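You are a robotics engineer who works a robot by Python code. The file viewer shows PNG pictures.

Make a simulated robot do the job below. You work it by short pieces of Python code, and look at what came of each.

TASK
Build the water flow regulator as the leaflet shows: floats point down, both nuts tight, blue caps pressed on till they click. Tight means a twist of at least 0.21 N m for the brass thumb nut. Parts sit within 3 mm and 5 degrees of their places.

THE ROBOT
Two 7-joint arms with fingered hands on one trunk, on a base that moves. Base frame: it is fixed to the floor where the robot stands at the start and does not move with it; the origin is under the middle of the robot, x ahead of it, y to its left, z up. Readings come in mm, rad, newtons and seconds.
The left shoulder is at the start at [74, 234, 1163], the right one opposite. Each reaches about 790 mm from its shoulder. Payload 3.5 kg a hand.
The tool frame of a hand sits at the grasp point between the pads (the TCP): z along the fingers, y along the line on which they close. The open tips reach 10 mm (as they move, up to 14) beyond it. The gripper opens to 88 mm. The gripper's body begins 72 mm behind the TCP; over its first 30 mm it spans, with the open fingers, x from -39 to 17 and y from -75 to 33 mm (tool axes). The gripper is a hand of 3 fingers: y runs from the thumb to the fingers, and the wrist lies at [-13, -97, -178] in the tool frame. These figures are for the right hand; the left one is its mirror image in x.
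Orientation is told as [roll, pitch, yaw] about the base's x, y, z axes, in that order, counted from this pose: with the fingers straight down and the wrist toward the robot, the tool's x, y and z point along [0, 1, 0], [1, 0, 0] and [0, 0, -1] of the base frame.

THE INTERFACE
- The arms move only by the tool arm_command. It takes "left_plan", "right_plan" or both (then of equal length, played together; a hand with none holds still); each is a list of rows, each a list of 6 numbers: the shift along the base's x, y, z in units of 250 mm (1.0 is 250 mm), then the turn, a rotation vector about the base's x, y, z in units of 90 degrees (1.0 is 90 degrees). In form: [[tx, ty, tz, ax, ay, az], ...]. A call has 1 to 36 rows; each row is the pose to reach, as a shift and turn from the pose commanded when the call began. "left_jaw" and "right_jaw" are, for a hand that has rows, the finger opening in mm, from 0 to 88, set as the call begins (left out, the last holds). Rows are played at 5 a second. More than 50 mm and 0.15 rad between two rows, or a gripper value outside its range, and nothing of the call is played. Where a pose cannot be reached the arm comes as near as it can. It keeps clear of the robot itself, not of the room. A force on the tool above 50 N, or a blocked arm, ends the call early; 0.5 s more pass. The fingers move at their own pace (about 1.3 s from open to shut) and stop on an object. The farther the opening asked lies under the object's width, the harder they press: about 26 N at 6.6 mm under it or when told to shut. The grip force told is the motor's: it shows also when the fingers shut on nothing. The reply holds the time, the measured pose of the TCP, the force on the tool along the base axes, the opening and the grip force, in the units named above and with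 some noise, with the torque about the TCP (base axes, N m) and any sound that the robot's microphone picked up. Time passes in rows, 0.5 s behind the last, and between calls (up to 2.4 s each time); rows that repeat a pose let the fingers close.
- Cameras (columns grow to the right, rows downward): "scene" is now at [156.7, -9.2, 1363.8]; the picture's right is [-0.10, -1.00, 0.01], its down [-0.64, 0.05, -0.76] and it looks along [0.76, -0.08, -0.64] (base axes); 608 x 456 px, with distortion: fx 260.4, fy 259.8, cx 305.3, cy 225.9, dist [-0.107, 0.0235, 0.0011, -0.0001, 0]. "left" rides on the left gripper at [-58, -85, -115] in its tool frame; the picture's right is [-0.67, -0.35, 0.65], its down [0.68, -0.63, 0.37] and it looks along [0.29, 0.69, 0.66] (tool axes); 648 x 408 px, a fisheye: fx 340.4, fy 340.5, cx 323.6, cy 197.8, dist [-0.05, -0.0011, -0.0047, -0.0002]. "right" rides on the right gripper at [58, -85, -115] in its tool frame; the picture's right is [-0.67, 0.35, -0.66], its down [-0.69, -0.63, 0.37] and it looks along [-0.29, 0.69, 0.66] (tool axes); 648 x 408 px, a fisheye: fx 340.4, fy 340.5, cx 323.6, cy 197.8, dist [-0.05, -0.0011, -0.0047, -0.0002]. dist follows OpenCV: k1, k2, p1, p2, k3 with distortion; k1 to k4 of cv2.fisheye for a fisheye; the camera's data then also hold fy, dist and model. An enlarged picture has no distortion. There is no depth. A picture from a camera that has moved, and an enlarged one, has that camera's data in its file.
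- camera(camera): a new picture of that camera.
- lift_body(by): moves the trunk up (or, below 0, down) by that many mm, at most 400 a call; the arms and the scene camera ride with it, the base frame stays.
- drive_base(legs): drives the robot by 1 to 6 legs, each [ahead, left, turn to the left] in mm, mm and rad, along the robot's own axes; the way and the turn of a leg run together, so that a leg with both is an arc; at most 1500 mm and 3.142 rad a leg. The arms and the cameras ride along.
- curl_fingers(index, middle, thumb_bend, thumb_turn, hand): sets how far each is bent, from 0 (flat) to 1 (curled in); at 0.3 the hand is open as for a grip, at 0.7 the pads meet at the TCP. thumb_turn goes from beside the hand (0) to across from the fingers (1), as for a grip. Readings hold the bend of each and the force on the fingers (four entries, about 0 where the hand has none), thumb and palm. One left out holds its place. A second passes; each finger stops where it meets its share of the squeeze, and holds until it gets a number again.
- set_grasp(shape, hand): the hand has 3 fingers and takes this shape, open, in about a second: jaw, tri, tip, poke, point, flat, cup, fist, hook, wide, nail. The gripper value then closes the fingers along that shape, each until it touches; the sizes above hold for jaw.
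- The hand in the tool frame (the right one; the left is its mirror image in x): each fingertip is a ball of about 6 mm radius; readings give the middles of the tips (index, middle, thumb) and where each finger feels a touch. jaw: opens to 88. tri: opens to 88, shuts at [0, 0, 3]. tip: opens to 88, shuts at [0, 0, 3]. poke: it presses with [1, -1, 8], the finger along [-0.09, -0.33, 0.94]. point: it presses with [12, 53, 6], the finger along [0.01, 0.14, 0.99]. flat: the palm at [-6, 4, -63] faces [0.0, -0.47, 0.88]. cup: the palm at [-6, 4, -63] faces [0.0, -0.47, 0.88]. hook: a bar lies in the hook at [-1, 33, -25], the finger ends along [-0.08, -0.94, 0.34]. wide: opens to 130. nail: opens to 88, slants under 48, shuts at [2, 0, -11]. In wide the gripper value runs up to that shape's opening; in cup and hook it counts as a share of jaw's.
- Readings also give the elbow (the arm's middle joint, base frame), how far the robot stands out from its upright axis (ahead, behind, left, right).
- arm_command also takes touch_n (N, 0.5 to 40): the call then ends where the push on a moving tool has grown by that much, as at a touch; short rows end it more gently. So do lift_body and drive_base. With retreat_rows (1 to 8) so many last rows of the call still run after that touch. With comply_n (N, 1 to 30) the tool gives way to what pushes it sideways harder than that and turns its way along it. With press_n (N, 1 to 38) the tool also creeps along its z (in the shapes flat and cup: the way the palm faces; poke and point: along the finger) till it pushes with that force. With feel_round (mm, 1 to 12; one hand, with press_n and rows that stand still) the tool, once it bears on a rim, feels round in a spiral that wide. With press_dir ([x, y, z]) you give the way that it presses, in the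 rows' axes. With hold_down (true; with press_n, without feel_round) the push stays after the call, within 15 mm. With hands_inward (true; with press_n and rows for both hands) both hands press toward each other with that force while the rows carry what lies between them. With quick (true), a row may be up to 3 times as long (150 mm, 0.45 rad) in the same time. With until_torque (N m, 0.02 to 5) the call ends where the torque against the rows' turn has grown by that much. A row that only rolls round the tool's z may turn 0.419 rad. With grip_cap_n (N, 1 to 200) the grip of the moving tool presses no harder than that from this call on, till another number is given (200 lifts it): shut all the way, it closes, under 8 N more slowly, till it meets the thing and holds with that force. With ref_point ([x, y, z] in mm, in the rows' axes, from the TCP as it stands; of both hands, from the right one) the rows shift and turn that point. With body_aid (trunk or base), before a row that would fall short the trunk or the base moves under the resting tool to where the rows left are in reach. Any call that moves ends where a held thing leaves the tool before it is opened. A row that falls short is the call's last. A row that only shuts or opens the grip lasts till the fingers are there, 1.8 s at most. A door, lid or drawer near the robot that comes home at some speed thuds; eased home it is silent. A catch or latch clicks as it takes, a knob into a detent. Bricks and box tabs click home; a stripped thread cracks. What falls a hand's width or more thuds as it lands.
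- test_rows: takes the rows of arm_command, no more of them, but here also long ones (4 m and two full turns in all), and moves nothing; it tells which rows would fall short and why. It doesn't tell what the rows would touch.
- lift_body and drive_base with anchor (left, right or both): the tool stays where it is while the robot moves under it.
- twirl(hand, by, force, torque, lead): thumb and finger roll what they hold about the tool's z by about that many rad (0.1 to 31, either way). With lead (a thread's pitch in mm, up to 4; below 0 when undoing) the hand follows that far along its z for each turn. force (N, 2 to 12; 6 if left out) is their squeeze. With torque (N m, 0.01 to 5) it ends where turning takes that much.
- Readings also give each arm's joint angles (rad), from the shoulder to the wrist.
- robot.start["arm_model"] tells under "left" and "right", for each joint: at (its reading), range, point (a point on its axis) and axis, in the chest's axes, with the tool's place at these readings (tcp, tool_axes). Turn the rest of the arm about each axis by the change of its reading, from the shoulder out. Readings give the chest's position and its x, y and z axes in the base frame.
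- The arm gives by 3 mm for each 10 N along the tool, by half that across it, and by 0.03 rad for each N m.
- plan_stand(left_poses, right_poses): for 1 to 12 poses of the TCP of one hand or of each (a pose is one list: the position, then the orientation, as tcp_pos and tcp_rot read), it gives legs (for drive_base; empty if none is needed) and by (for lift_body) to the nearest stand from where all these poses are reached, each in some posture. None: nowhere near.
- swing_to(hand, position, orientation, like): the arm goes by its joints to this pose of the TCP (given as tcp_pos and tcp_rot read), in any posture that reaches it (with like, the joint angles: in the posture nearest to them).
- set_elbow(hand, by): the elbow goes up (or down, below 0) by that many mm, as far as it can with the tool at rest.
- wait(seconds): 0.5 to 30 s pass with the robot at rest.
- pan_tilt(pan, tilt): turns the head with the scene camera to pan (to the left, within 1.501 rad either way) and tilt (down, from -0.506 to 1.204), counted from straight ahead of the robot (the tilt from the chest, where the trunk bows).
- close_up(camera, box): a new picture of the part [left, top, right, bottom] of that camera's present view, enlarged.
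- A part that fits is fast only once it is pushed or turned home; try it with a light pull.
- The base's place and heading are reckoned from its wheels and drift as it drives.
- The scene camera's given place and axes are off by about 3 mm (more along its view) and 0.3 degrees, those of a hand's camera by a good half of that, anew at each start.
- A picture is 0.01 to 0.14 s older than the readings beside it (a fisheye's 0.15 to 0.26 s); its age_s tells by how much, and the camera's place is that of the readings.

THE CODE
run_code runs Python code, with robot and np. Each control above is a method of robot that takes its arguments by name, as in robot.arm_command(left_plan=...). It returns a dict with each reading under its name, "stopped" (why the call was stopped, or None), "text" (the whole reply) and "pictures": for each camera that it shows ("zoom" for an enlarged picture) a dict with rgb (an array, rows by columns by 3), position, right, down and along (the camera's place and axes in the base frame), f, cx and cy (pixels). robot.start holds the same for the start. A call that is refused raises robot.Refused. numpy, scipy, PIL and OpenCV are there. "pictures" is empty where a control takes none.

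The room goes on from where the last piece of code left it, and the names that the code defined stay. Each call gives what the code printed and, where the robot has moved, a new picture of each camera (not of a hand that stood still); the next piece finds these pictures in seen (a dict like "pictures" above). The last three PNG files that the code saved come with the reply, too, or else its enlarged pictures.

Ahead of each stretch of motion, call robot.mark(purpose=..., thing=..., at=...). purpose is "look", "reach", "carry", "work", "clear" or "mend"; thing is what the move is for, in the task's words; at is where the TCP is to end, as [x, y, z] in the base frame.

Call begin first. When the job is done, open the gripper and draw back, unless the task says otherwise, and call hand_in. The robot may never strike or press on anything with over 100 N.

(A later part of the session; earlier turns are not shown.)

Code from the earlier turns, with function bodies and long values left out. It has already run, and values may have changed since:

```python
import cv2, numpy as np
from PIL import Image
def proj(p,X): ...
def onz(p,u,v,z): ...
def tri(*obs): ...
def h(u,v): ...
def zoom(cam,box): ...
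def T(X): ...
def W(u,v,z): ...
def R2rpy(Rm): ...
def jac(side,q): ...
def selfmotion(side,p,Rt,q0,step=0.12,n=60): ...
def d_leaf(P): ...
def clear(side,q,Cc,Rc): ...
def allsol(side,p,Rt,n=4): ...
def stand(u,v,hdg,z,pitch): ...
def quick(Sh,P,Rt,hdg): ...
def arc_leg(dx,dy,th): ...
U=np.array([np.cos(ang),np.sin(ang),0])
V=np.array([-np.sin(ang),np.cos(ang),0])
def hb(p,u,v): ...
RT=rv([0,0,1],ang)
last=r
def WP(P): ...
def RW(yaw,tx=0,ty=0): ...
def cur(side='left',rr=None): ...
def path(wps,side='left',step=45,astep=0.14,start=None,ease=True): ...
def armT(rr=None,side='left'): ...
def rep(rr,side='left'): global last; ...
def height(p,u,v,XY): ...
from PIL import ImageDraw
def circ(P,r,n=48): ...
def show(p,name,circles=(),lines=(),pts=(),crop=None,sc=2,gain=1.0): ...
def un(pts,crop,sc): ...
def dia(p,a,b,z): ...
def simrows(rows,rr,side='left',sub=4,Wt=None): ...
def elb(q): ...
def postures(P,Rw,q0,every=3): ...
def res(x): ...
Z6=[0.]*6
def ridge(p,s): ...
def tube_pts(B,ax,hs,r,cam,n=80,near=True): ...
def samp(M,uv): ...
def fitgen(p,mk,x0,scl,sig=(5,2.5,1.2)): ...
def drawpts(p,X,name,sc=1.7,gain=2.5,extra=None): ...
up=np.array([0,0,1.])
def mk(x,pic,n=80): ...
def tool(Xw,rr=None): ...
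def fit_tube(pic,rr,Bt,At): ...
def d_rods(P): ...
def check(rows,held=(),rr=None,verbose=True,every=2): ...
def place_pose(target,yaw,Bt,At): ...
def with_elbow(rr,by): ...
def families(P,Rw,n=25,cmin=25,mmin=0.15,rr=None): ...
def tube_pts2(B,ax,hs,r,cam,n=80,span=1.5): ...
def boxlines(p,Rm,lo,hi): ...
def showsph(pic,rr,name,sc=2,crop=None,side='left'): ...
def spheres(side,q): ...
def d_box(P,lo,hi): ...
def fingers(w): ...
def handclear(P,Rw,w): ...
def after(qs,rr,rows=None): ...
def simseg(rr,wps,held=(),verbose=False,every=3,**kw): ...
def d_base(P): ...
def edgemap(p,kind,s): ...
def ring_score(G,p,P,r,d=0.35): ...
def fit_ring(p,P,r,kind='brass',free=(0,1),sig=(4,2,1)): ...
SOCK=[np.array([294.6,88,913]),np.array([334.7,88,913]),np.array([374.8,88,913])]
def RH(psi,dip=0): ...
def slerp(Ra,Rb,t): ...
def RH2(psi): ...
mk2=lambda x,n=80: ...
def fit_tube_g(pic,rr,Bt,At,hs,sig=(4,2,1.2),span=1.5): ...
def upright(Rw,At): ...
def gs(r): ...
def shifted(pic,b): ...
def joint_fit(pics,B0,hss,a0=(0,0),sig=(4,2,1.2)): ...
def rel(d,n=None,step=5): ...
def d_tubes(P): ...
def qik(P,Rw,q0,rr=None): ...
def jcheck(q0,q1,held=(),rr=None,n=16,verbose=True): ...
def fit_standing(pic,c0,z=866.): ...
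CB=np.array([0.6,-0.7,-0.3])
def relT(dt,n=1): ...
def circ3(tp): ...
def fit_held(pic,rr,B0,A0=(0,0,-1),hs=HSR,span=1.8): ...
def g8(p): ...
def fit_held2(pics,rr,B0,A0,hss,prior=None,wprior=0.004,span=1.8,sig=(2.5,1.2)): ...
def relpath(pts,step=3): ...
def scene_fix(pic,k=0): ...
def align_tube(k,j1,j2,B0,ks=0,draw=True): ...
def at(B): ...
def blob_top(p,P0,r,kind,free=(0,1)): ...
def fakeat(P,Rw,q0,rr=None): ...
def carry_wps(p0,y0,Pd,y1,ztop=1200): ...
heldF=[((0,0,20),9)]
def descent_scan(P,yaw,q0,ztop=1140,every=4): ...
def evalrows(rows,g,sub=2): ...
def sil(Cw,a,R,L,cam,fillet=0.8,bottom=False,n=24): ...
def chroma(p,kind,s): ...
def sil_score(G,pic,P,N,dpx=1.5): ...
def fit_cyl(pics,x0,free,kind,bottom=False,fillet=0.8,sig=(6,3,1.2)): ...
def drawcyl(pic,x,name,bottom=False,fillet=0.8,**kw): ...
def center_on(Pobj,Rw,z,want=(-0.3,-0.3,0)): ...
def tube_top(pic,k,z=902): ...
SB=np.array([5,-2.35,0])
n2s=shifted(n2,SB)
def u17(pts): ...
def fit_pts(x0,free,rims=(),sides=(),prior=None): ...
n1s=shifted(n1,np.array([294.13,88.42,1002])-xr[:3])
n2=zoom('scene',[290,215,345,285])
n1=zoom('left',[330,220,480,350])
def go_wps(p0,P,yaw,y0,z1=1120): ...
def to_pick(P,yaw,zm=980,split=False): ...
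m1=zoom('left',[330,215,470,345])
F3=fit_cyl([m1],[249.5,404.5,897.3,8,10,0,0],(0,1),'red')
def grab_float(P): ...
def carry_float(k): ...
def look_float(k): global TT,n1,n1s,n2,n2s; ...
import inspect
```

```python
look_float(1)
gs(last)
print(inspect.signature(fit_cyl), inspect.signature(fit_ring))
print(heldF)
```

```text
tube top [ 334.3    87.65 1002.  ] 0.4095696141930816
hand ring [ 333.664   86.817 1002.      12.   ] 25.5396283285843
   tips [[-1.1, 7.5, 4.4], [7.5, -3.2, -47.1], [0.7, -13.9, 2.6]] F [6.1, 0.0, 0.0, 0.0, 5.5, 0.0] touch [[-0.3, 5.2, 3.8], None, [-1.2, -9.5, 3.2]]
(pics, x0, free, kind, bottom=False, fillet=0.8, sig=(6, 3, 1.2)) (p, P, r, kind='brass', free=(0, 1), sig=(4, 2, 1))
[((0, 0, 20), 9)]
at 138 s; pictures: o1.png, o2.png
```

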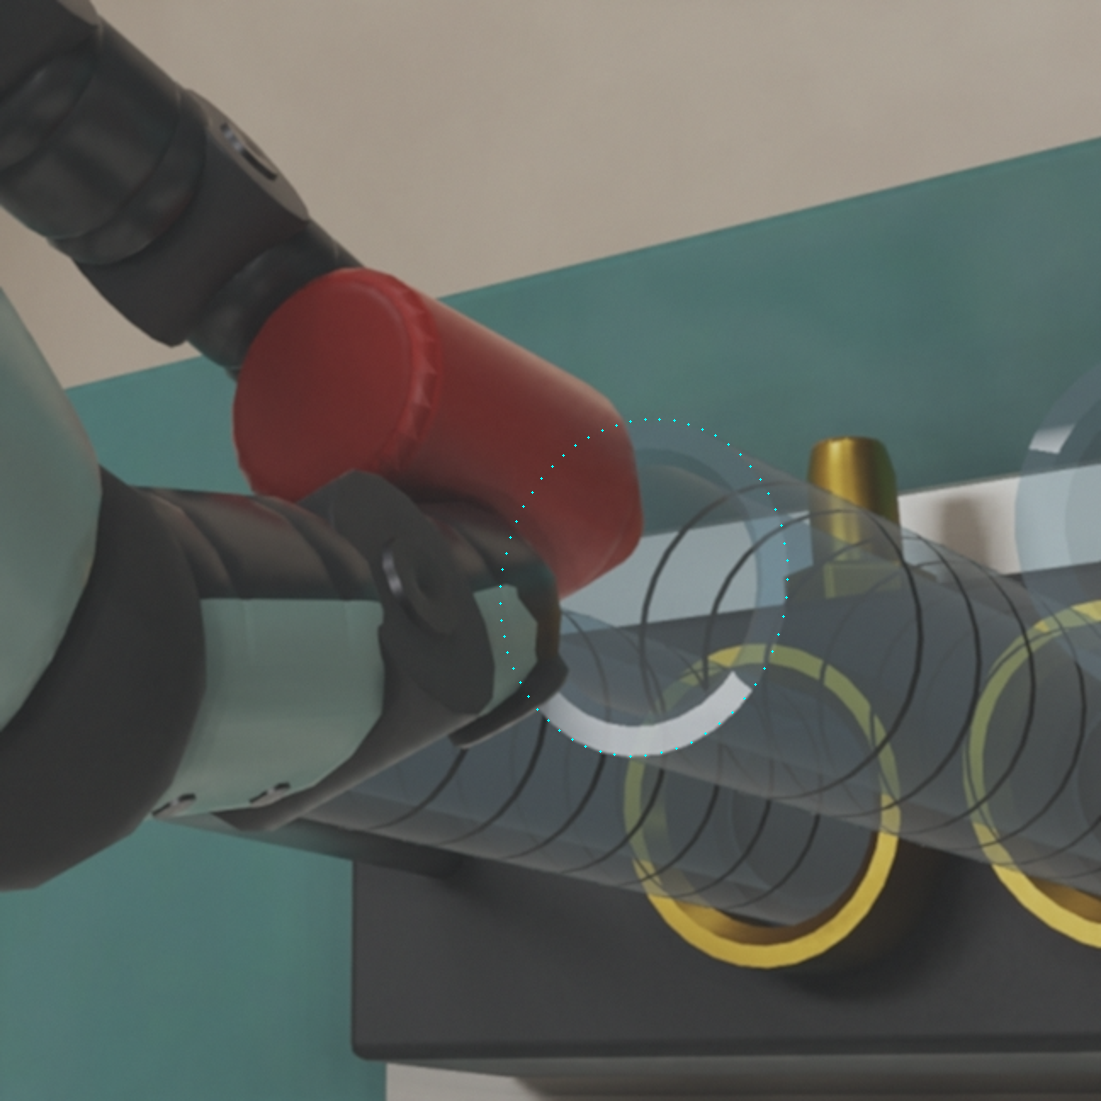

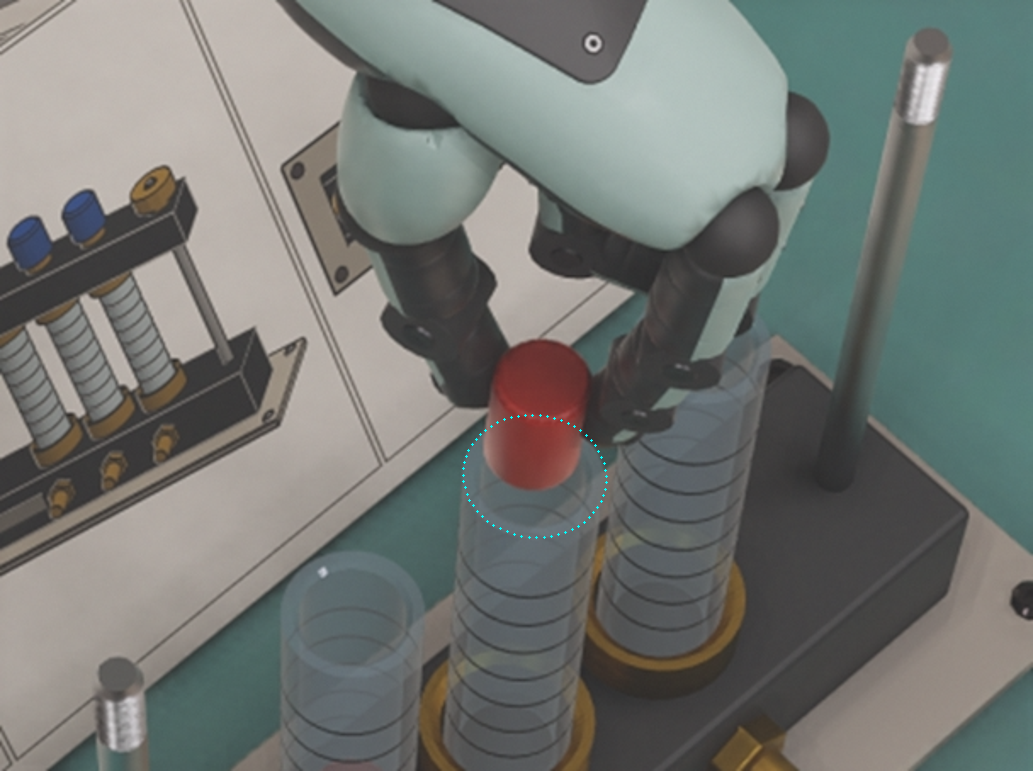

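```python
for x0 in ([334,86,1037.5,7.5,22,0,0],[333,85,1037.5,7.5,21,0.02,0.05]):
    x,s_=fit_cyl([n1s,n2s],x0,(0,1,2,4,5,6),'red',bottom=True);print(x.round(3),s_)
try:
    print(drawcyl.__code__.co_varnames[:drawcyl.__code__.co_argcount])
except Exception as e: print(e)
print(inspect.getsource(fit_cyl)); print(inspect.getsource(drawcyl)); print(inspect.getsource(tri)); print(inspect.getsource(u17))
```

```text
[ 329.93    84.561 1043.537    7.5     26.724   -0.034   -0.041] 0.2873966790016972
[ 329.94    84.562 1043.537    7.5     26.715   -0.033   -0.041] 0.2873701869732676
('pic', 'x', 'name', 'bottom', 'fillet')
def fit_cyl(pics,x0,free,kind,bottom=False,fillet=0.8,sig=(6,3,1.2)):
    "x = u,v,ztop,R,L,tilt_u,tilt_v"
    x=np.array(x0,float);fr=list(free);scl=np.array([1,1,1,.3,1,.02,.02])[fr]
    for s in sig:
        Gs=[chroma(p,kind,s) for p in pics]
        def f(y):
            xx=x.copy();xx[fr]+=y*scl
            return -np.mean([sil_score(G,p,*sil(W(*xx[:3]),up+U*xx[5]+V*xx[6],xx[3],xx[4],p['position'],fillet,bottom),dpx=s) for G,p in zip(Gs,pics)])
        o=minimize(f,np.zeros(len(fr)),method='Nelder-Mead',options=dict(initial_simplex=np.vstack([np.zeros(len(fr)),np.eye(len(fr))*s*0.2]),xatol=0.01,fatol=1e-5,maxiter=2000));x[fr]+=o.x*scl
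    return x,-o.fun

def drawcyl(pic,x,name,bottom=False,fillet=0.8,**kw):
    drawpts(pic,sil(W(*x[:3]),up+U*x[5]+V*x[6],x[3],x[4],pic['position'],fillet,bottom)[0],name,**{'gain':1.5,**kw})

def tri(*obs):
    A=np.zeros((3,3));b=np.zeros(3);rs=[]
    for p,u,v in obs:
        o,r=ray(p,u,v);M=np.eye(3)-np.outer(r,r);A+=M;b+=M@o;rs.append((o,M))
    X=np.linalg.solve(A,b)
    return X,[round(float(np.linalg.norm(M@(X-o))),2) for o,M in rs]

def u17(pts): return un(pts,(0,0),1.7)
at 138 s; pictures: none, as the robot has not moved
```

```python
a=u17([(331,384)])[0];b=u17([(541,381)])[0]
X,e=tri((n1s,*a),(n2s,*b));print(T(X),e, 'tool',tool(X))
for z in (1012,1016,1020):
    print(z,onz(n2s,*u17([(532,449)])[0],z), onz(n1s,*u17([(635,535)])[0],z-6))
```

```text
[ 329.559   84.143 1042.316] [0.79, 0.79] tool [-5.682  0.135 -6.999]
1012 [1315.131 -353.874 1012.   ] [1312.964 -355.391 1006.   ]
1016 [1312.712 -354.3   1016.   ] [1311.503 -353.085 1010.   ]
1020 [1310.293 -354.726 1020.   ] [1310.042 -350.779 1014.   ]
at 138 s; pictures: none, as the robot has not moved
```

```python
p,Rm=cur()
print('scene cam',T(n2s['position']),'hand cam',T(n1s['position']),T(n1['position']), n1['f'],n2['f'])
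tips=[T(p+Rm@np.array(t)) for t in last['left_fingertips']];print(tips)
top=T(p+Rm@np.array([-0.6,-2.0,-2.9]));print(top)
cs=[(top,7.6,'yellow'),(top-[0,0,20],7.6,'yellow'),(TT,12,'cyan'),(TT,9,'cyan')]
show(n1s,'o1',sc=1.7,circles=cs,pts=[tips[0],tips[2],top-[0,0,30]]);show(n2s,'o2',sc=1.7,circles=cs,pts=[tips[0],tips[2],top-[0,0,30]])
```

```text
scene cam [  70.763 -142.357 1580.1  ] hand cam [ 243.348  129.236 1150.8  ] [ 242.712  128.403 1150.8  ] 1397.3 2357.3
[array([ 337.179,   80.058, 1030.896]), array([ 339.42 ,   93.659, 1082.38 ]), array([ 328.021,   99.481, 1032.712])]
[ 332.875   88.534 1038.204]
at 138 s; pictures: o1.png, o2.png
```

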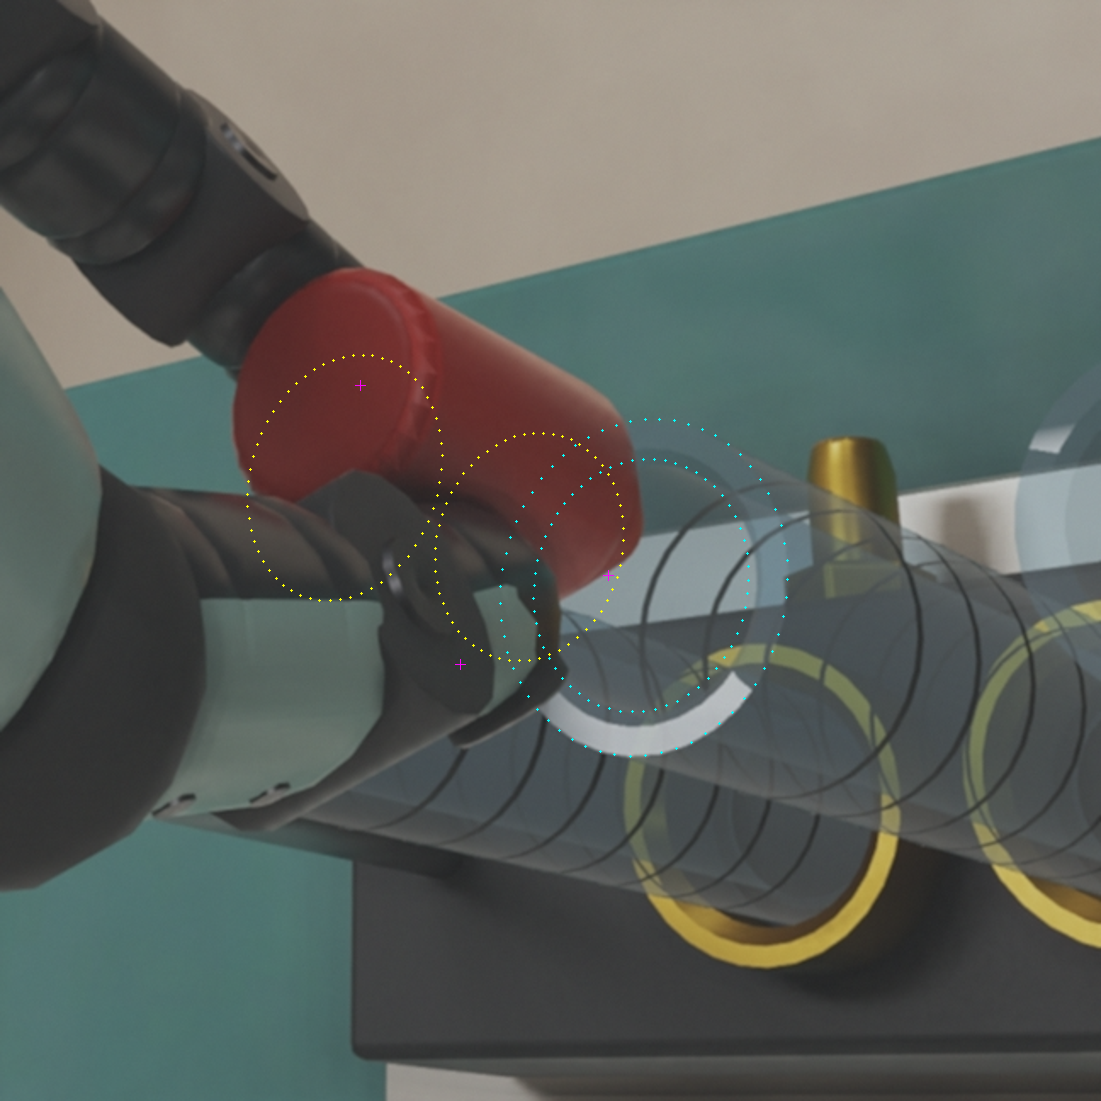

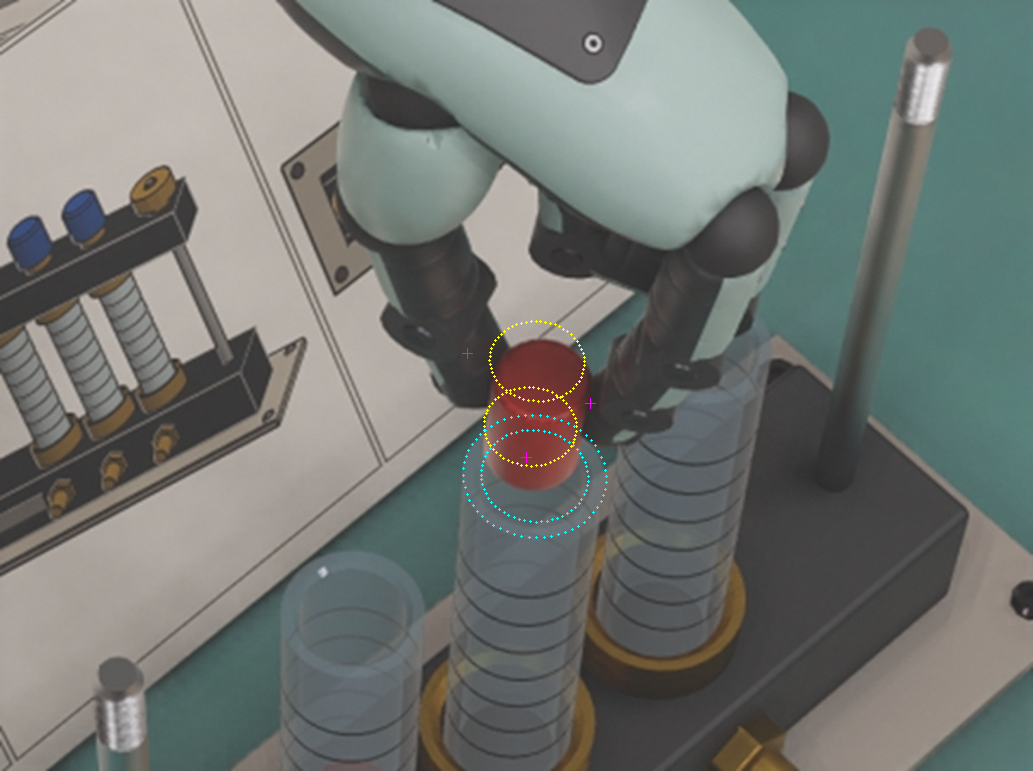

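```python
import cv2
from scipy.optimize import least_squares
from scipy.spatial import ConvexHull
def fl_hull(pic,x,n=72):
    top=W(*x[:3]);ax=up+U*x[3]+V*x[4];ax=ax/np.linalg.norm(ax)
    e1=np.cross(ax,U);e1/=np.linalg.norm(e1);e2=np.cross(ax,e1);th=np.linspace(0,2*np.pi,n,endpoint=False)
    ring=lambda d,r:top-ax*d+r*(np.outer(np.cos(th),e1)+np.outer(np.sin(th),e2))
    R_,L,Lt,rt=x[5:9]
    q=proj(pic,np.vstack([ring(0,R_-0.8),ring(0.8,R_),ring(L,R_),ring(Lt,rt)]))
    return q,ConvexHull(q)
def fl_res(x,obs):
    out=[]
    for pic,pts in obs:
        q,h=fl_hull(pic,x);d=(np.array(pts)@h.equations[:,:2].T+h.equations[:,2]).max(1)
        out+=list(d*np.linalg.norm(W(*x[:3])-pic['position'])/pic['f'])
    return np.array(out)
def red_edge(pic,name=None):
    im=cv2.GaussianBlur(pic['rgb'].astype(np.float32),(0,0),1.0)
    c=(im[...,0]-(im[...,1]+im[...,2])/2)/(im.sum(2)+30)
    m=(c>0.10).astype(np.uint8);n,lab,st,_=cv2.connectedComponentsWithStats(m);k=1+np.argmax(st[1:,4]);m=(lab==k).astype(np.uint8)
    ct=max(cv2.findContours(m,cv2.RETR_EXTERNAL,cv2.CHAIN_APPROX_NONE)[0],key=len)[:,0].astype(float)
    return ct
hp=u17([(234,410),(240,370),(262,325),(300,288),(345,269),(380,271),(440,300),(520,348),(600,398),(625,422),(637,470),(642,515),(634,546),(600,573),(565,595),(240,460),(256,490)])
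sp=u17([(541,339),(515,346),(497,364),(491,385),(487,420),(485,445),(492,470),(510,484),(532,490),(555,485),(572,468),(580,445),(585,410),(589,378),(582,357),(565,344)])
obs=[(n1s,hp),(n2s,sp)]
x0=np.array([331,85,1040,0,0,7.7,21,30,1.5])
o=least_squares(lambda x:np.r_[fl_res(x,obs),(x[7]-30)*.1,(x[8]-1.5)*.1],x0,x_scale=[1,1,1,.02,.02,.3,1,1,.5]);x=o.x
print(x.round(3),np.abs(o.fun).max().round(2),o.fun.std().round(2))
ax=np.array([x[3],x[4],1]);ax/=np.linalg.norm(ax)
print('shoulder',x[:3]-ax*x[6],'tip',x[:3]-ax*x[7],'rim',TT, 'tool top',tool(W(*x[:3])))
FX=x.copy()
for pic,nm in ((n1s,'o1'),(n2s,'o2')):
    q,h=fl_hull(pic,x);im=Image.fromarray(pic['rgb']).resize((int(pic['rgb'].shape[1]*1.7),int(pic['rgb'].shape[0]*1.7)),Image.BICUBIC);d=ImageDraw.Draw(im)
    for a in (q+.5)*1.7-.5: d.ellipse([a[0]-1,a[1]-1,a[0]+1,a[1]+1],fill='yellow')
    im.save(nm+'.png')
```

```text
[ 329.744   84.336 1043.473   -0.023   -0.039    7.445   24.885   30.
    1.5  ] 0.96 0.46
shoulder [ 330.323   85.304 1018.614] tip [ 330.443   85.503 1013.504] rim [ 334.3    87.65 1002.  ] tool top [-5.429  0.06  -8.157]
at 138 s; pictures: o1.png, o2.png
```

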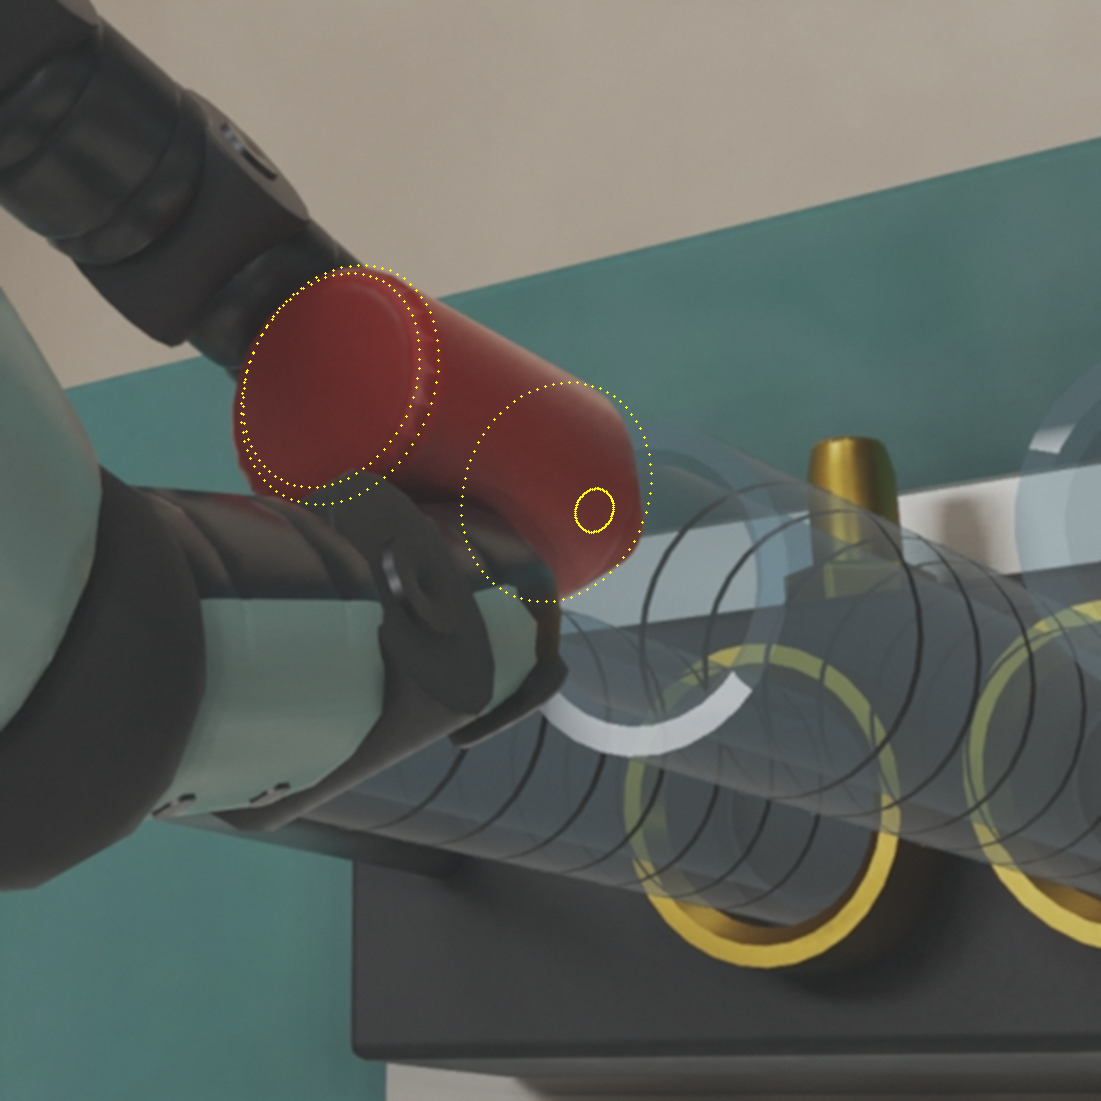

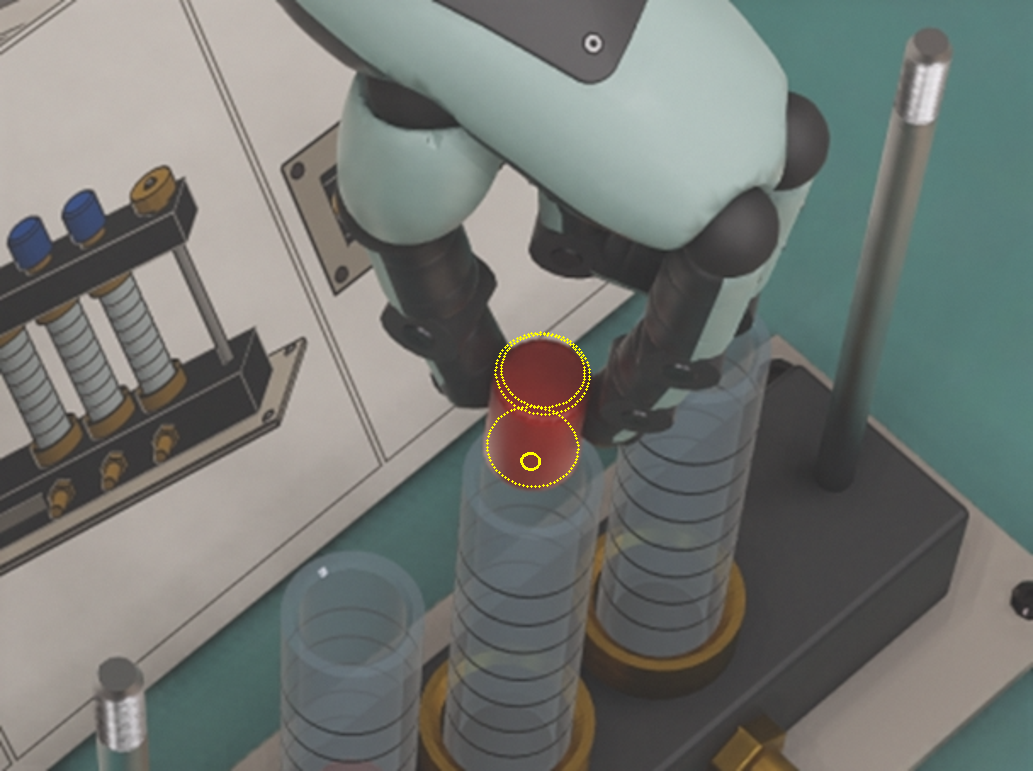

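```python
for Lt0,L0 in ((36,22),(33,20),(34,24)):
    x0=np.array([330,84.5,1042,-0.02,-0.04,7.5,L0,Lt0,2.])
    o=least_squares(lambda x:np.r_[fl_res(x,obs),(x[8]-2)*.3],x0,x_scale=[1,1,1,.02,.02,.3,1,1,.5]);x=o.x
    print(x.round(3),np.abs(o.fun).max().round(2),o.fun.std().round(2))
    ax=np.array([x[3],x[4],1]);ax/=np.linalg.norm(ax)
    print('shoulder',x[:3]-ax*x[6],'tip',x[:3]-ax*x[7],'rim',TT, 'tool top',tool(W(*x[:3])))
# without the scene shift, for the tool-frame position
obs0=[(n1,hp),(n2s,sp)]
o=least_squares(lambda x:np.r_[fl_res(x,obs0),(x[8]-2)*.3],x0,x_scale=[1,1,1,.02,.02,.3,1,1,.5]);print(o.x.round(3),o.fun.std())
```

```text
[ 329.74    84.333 1043.472   -0.024   -0.039    7.447   24.879   33.126
    2.004] 0.96 0.46
shoulder [ 330.333   85.307 1018.619] tip [ 330.529   85.63  1010.381] rim [ 334.3    87.65 1002.  ] tool top [-5.433  0.06  -8.156]
[ 329.745   84.335 1043.47    -0.023   -0.039    7.446   24.867   33.106
    2.003] 0.96 0.46
shoulder [ 330.325   85.305 1018.629] tip [ 330.517   85.626 1010.398] rim [ 334.3    87.65 1002.  ] tool top [-5.429  0.061 -8.154]
[ 329.744   84.336 1043.473   -0.023   -0.039    7.445   24.885   32.925
    2.   ] 0.96 0.46
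shoulder [ 330.324   85.304 1018.614] tip [ 330.511   85.616 1010.582] rim [ 334.3    87.65 1002.  ] tool top [-5.429  0.06  -8.157]
[ 329.046   83.755 1043.799   -0.023   -0.044    7.551   24.013   33.109
    1.989] 0.24910476867844197
at 138 s; pictures: none, as the robot has not moved
```

```python
robot.mark(purpose='carry',thing='float into the middle tube',at=list(W(338,89.3,1010)))
r=rep(robot.arm_command(left_plan=relpath([(3.6,2.2,-5),(3.6,2.2,-14)],step=4),touch_n=2));gs(r)
look_float(1)
```

```text
t 139.7 stop: None | TCP [ 338.5   90.5 1021.6] rpy [ -0.2   0.1 -59.9] | F [-0.  -0.1 -1.3] Tq [0.048 0.017 0.   ] | w 3.9 g 4.6
   elbow [  54.  316. 1252.] q [-0.045, 1.159, -0.361, 2.082, 1.632, -1.03, -0.311] clear(leaf,wall) [ 68. 201.] chest [  -1.5 -194.9 1381.4]
    ["left joints allow a turn about the tool's z of: [4.189, -2.443]"]
   tips [[-1.1, 7.5, 4.4], [7.5, -3.2, -47.1], [0.7, -13.9, 2.6]] F [6.0, 0.0, 0.0, 0.0, 5.6, 0.1] touch [[-1.2, 4.8, 4.8], None, [-1.1, -9.9, 3.9]]
tube top [ 334.422   87.701 1002.   ] 0.413064354696158
hand ring [ 335.212   87.244 1002.      12.   ] 11.048258223018507
at 140 s; pictures: scene, left, o1.png, o2.png
```

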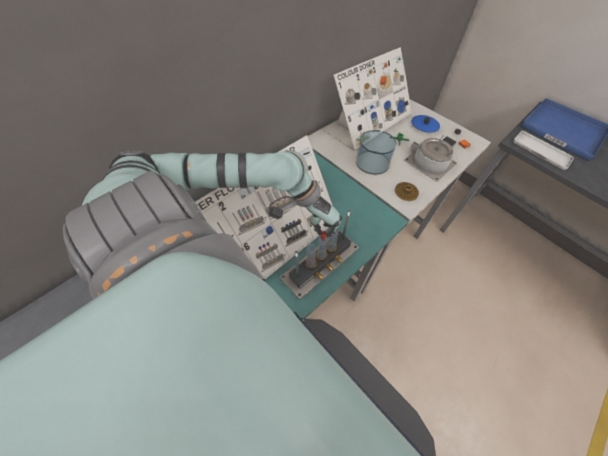

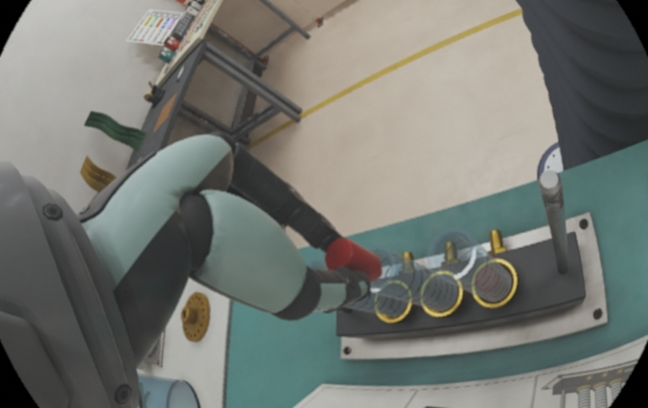

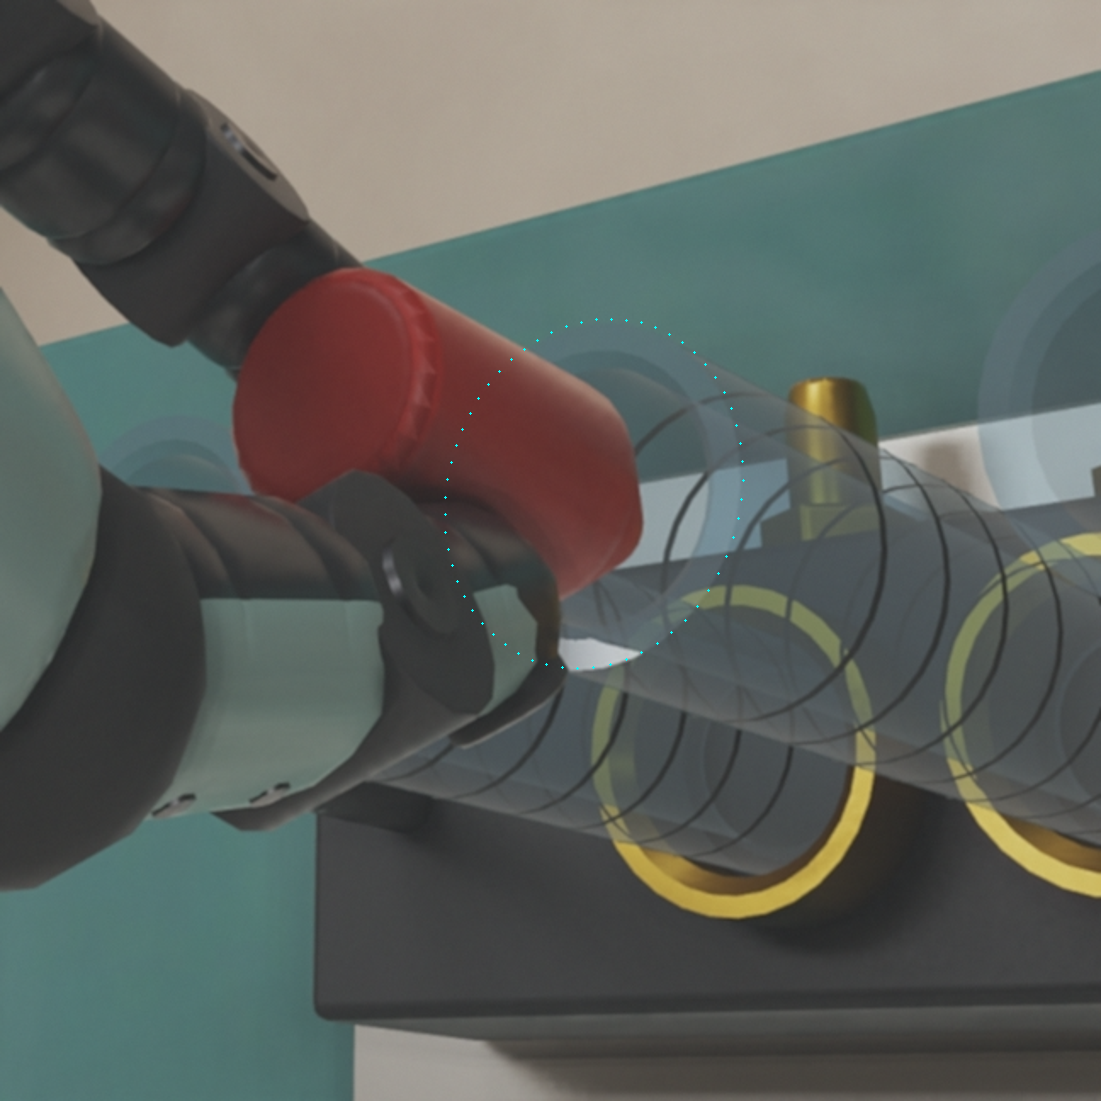

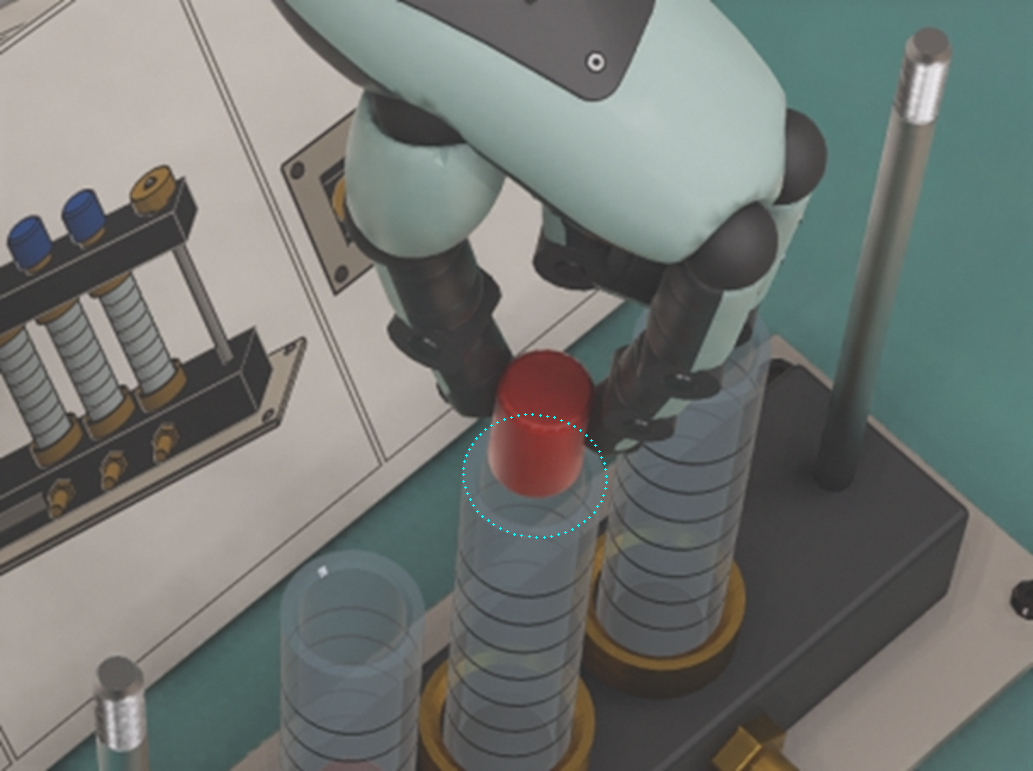

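```python
r=rep(robot.arm_command(left_plan=relpath([(-0.3,-0.7,-3),(-0.6,-1.0,-10)],step=3.5),touch_n=2));gs(r)
look_float(1)
```

```text
t 140.8 stop: None | TCP [ 337.7   89.1 1011.9] rpy [ -0.2   0.1 -59.9] | F [ 0.2  0.2 -0.1] Tq [-0.026 -0.016  0.02 ] | w 3.9 g 4.6
   elbow [  55.  316. 1246.] q [-0.051, 1.14, -0.374, 2.065, 1.614, -1.019, -0.33] clear(leaf,wall) [ 62. 204.] chest [  -1.6 -195.  1381.4]
    ["left joints allow a turn about the tool's z of: [4.014, -2.443]"]
   tips [[-1.1, 7.5, 4.4], [7.5, -3.2, -47.1], [0.7, -13.9, 2.6]] F [5.9, 0.0, 0.1, 0.0, 5.6, 0.0] touch [[-1.5, 5.5, 4.0], None, [-1.1, -9.9, 2.4]]
tube top [ 334.333   87.683 1002.   ] 0.411886682914808
hand ring [ 331.815   87.732 1002.      12.   ] 3.286747499499039
at 141 s; pictures: scene, left, o1.png, o2.png
```

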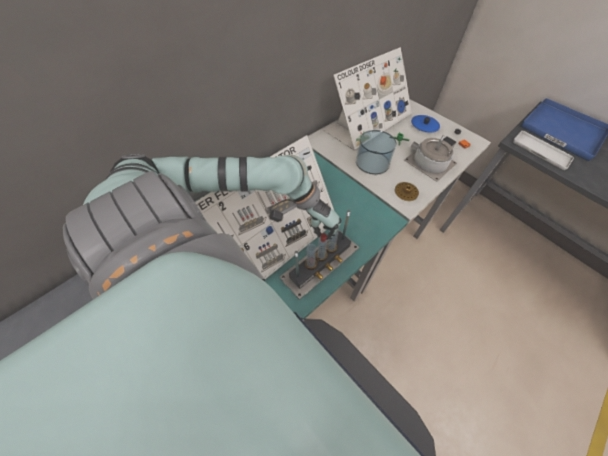

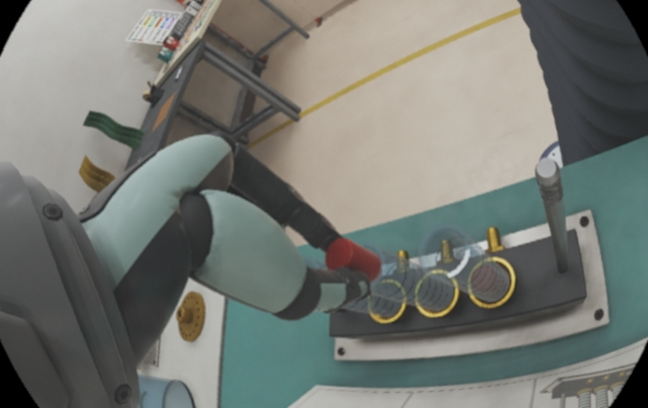

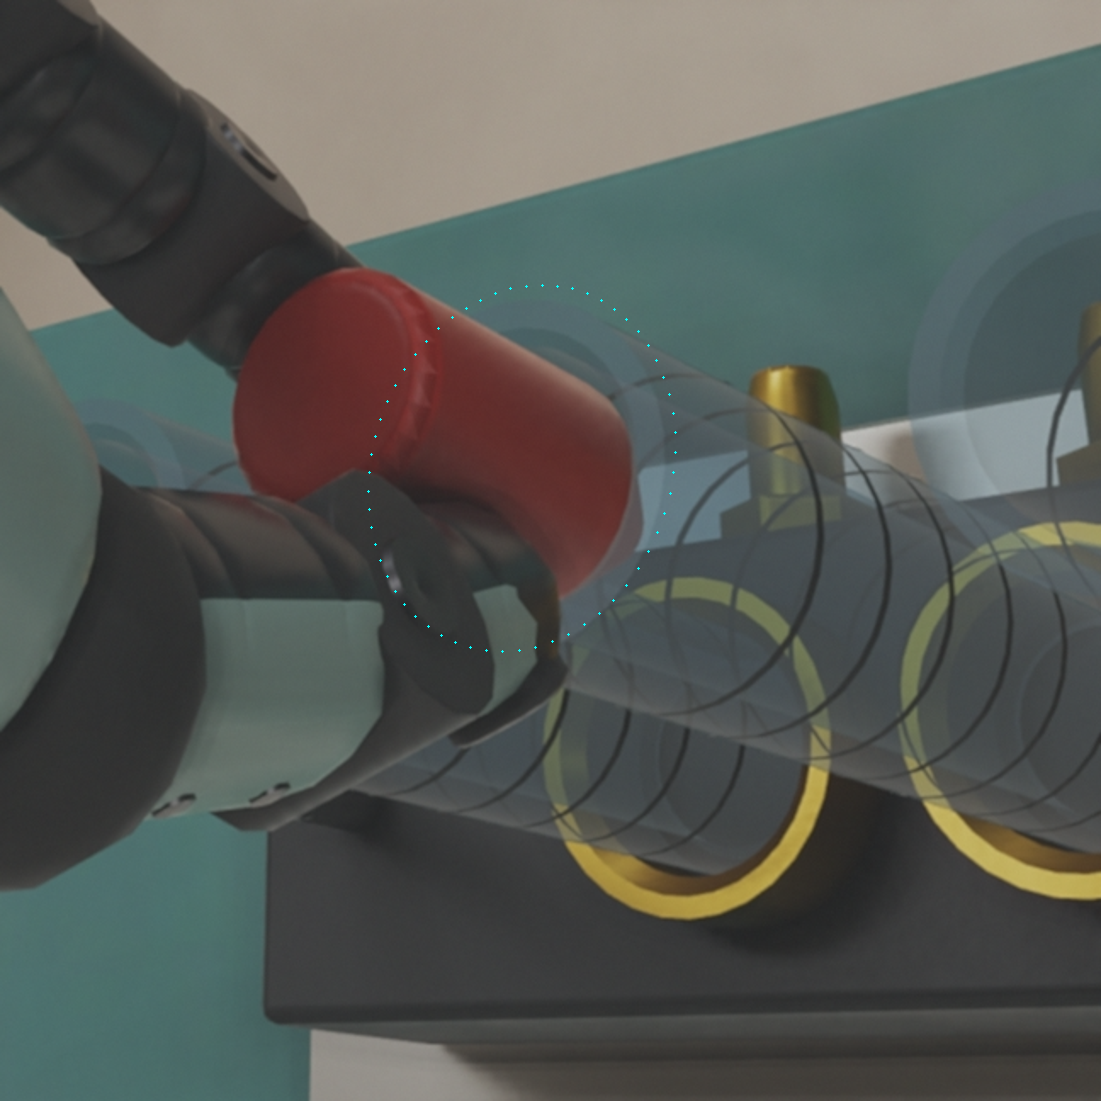

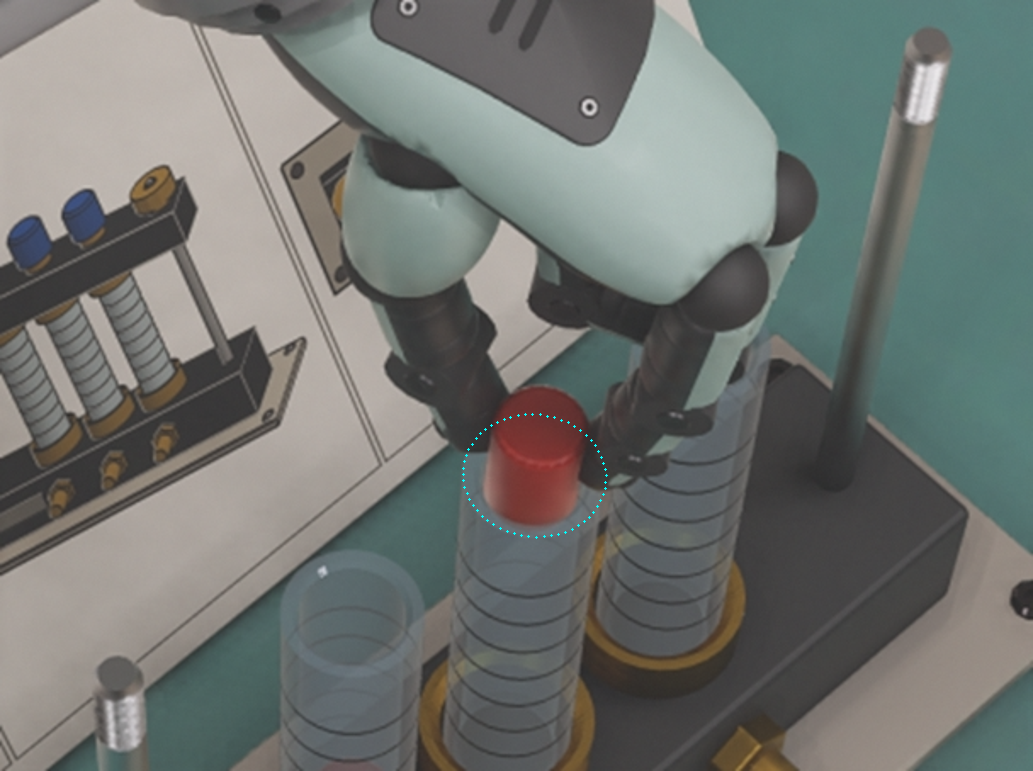

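```python
robot.mark(purpose='clear',thing='float in the middle tube',at=list(W(337.7,89,1037)))
r=rep(robot.arm_command(left_plan=[Z6]*3+rel((0,0,25),1),left_jaw=34));gs(r)
n2=zoom('scene',[285,205,355,295]);show(shifted(n2,SB),'o2',sc=1.5)
n1=zoom('left',[330,220,540,350]);show(n1,'o1',sc=1.5)
```

```text
t 143.1 stop: None | TCP [ 337.7   88.  1037.4] rpy [ -0.2   0.1 -59.9] | F [-0.1 -0.3  0. ] Tq [-0.016  0.026  0.03 ] | w 34.5 g 0.1
   elbow [  57.  325. 1262.] q [-0.04, 1.196, -0.349, 2.121, 1.648, -1.033, -0.272] clear(leaf,wall) [ 79. 196.] chest [  -1.5 -195.1 1381.4]
    ["left joints allow a turn about the tool's z of: [4.014, -2.443]"]
   tips [[0.1, 23.4, 3.6], [6.7, -3.2, -40.4], [-0.4, -23.2, 3.5]] F [0.0, 0.0, 0.0, 0.0, 0.0, 0.0] touch None
at 143 s; pictures: scene, left, o2.png, o1.png
```

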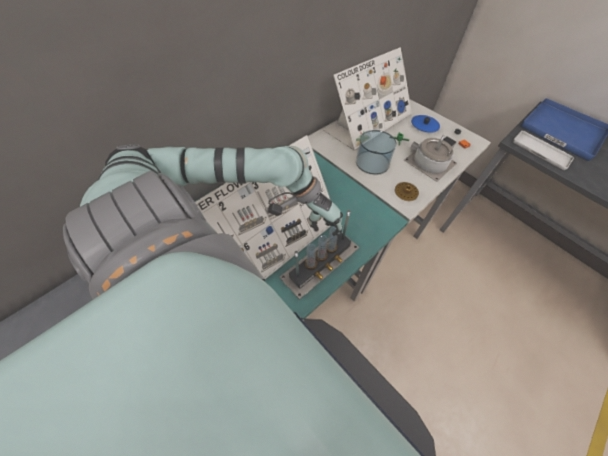

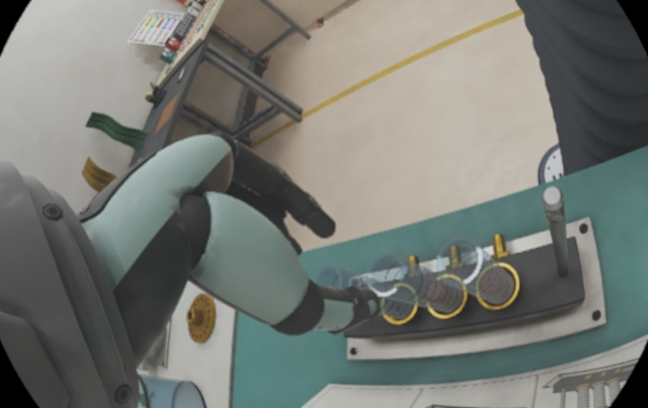

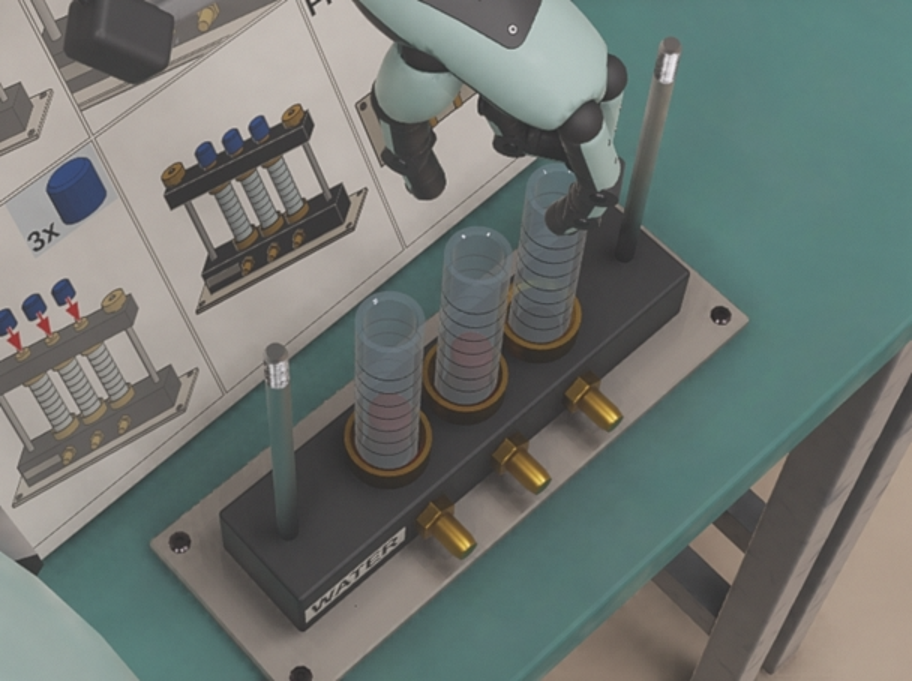

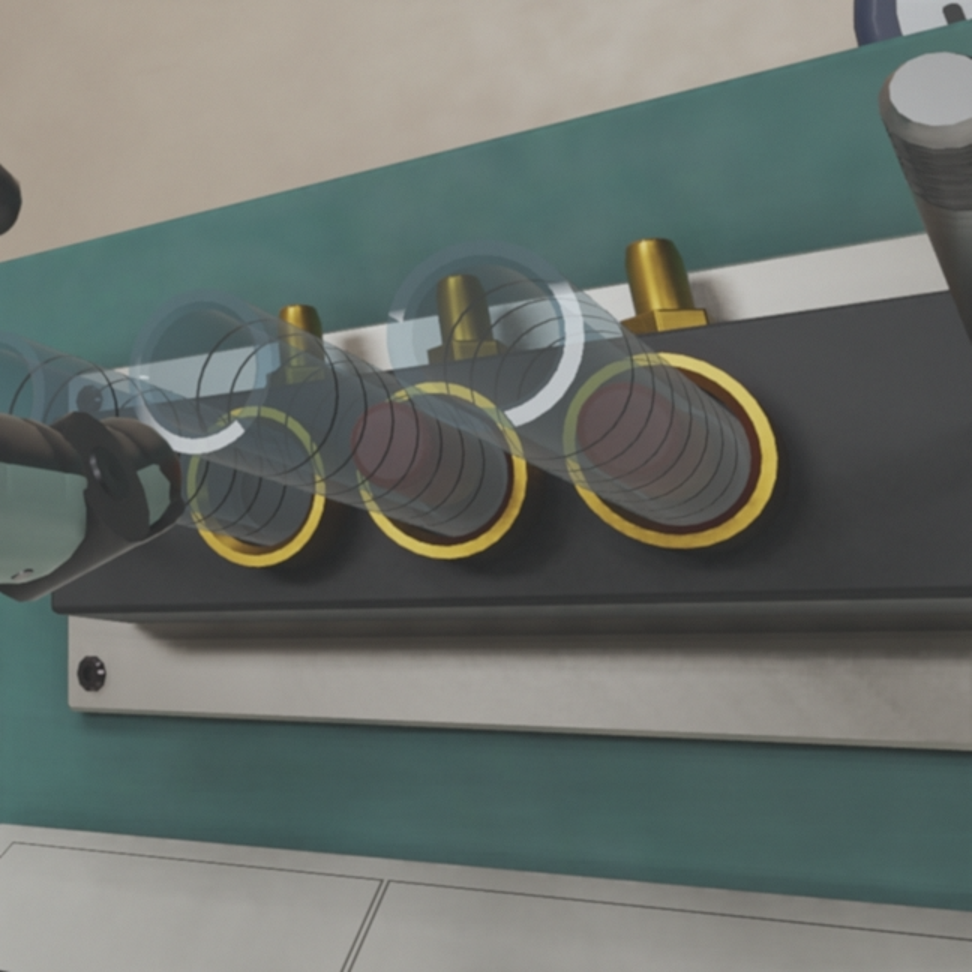

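```python
P3=(251,404.4)
y0=np.degrees(R2rpy(RT.T@cur()[1]))[2]
wp=go_wps(T(cur()[0]),P3,-25,y0,1110)
qs=check(path(wp+[((P3[0],P3[1],980),RW(-25))]),every=2)
```

```text
0 [ 335.   89. 1059.] elb [  56.  329. 1277.] [-0.04  1.25 -0.31  2.16  1.7  -1.04 -0.24] leaf,wall,rod,held [ 95. 190.  76.  66.] lim 0.36
2 [ 338.  138. 1124.] elb [  41.  345. 1342.] [-0.16  1.45 -0.06  2.13  2.03 -1.06 -0.39] leaf,wall,rod,held [124. 174. 124. 102.] lim 0.38
4 [ 332.  208. 1170.] elb [   3.  346. 1371.] [-0.49  1.5   0.36  2.02  2.26 -1.17 -0.48] leaf,wall,rod,held [ 94. 173. 188.  82.] lim 0.49
6 [ 315.  287. 1186.] elb [ -38.  340. 1362.] [-0.69  1.39  0.64  1.9   2.28 -1.28 -0.42] leaf,wall,rod,held [ 85. 171. 254.  38.] lim 0.46
8 [ 283.  365. 1184.] elb [ -71.  330. 1352.] [-0.8   1.29  0.78  1.77  2.26 -1.33 -0.4 ] leaf,wall,rod,held [ 95. 111. 310.  59.] lim 0.35
10 [ 250.  401. 1128.] elb [ -86.  318. 1318.] [-0.76  1.17  0.7   1.64  2.23 -1.34 -0.58] leaf,wall,rod,held [ 76.  77. 310.  68.] lim 0.4
12 [ 248.  403. 1044.] elb [ -75.  306. 1269.] [-0.61  1.05  0.51  1.53  2.1  -1.26 -0.73] leaf,wall,rod,held [ 65.  76. 290.  70.] lim 0.54
14 [248. 402. 981.] elb [ -60.  292. 1232.] [-0.49  0.95  0.4   1.39  2.03 -1.23 -0.86] leaf,wall,rod,held [ 53.  76. 287.  64.] lim 0.66
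rows 15 worst leaf,wall,rod/held,limit [52.56 75.74 38.24  0.33]
at 143 s; pictures: none, as the robot has not moved
```

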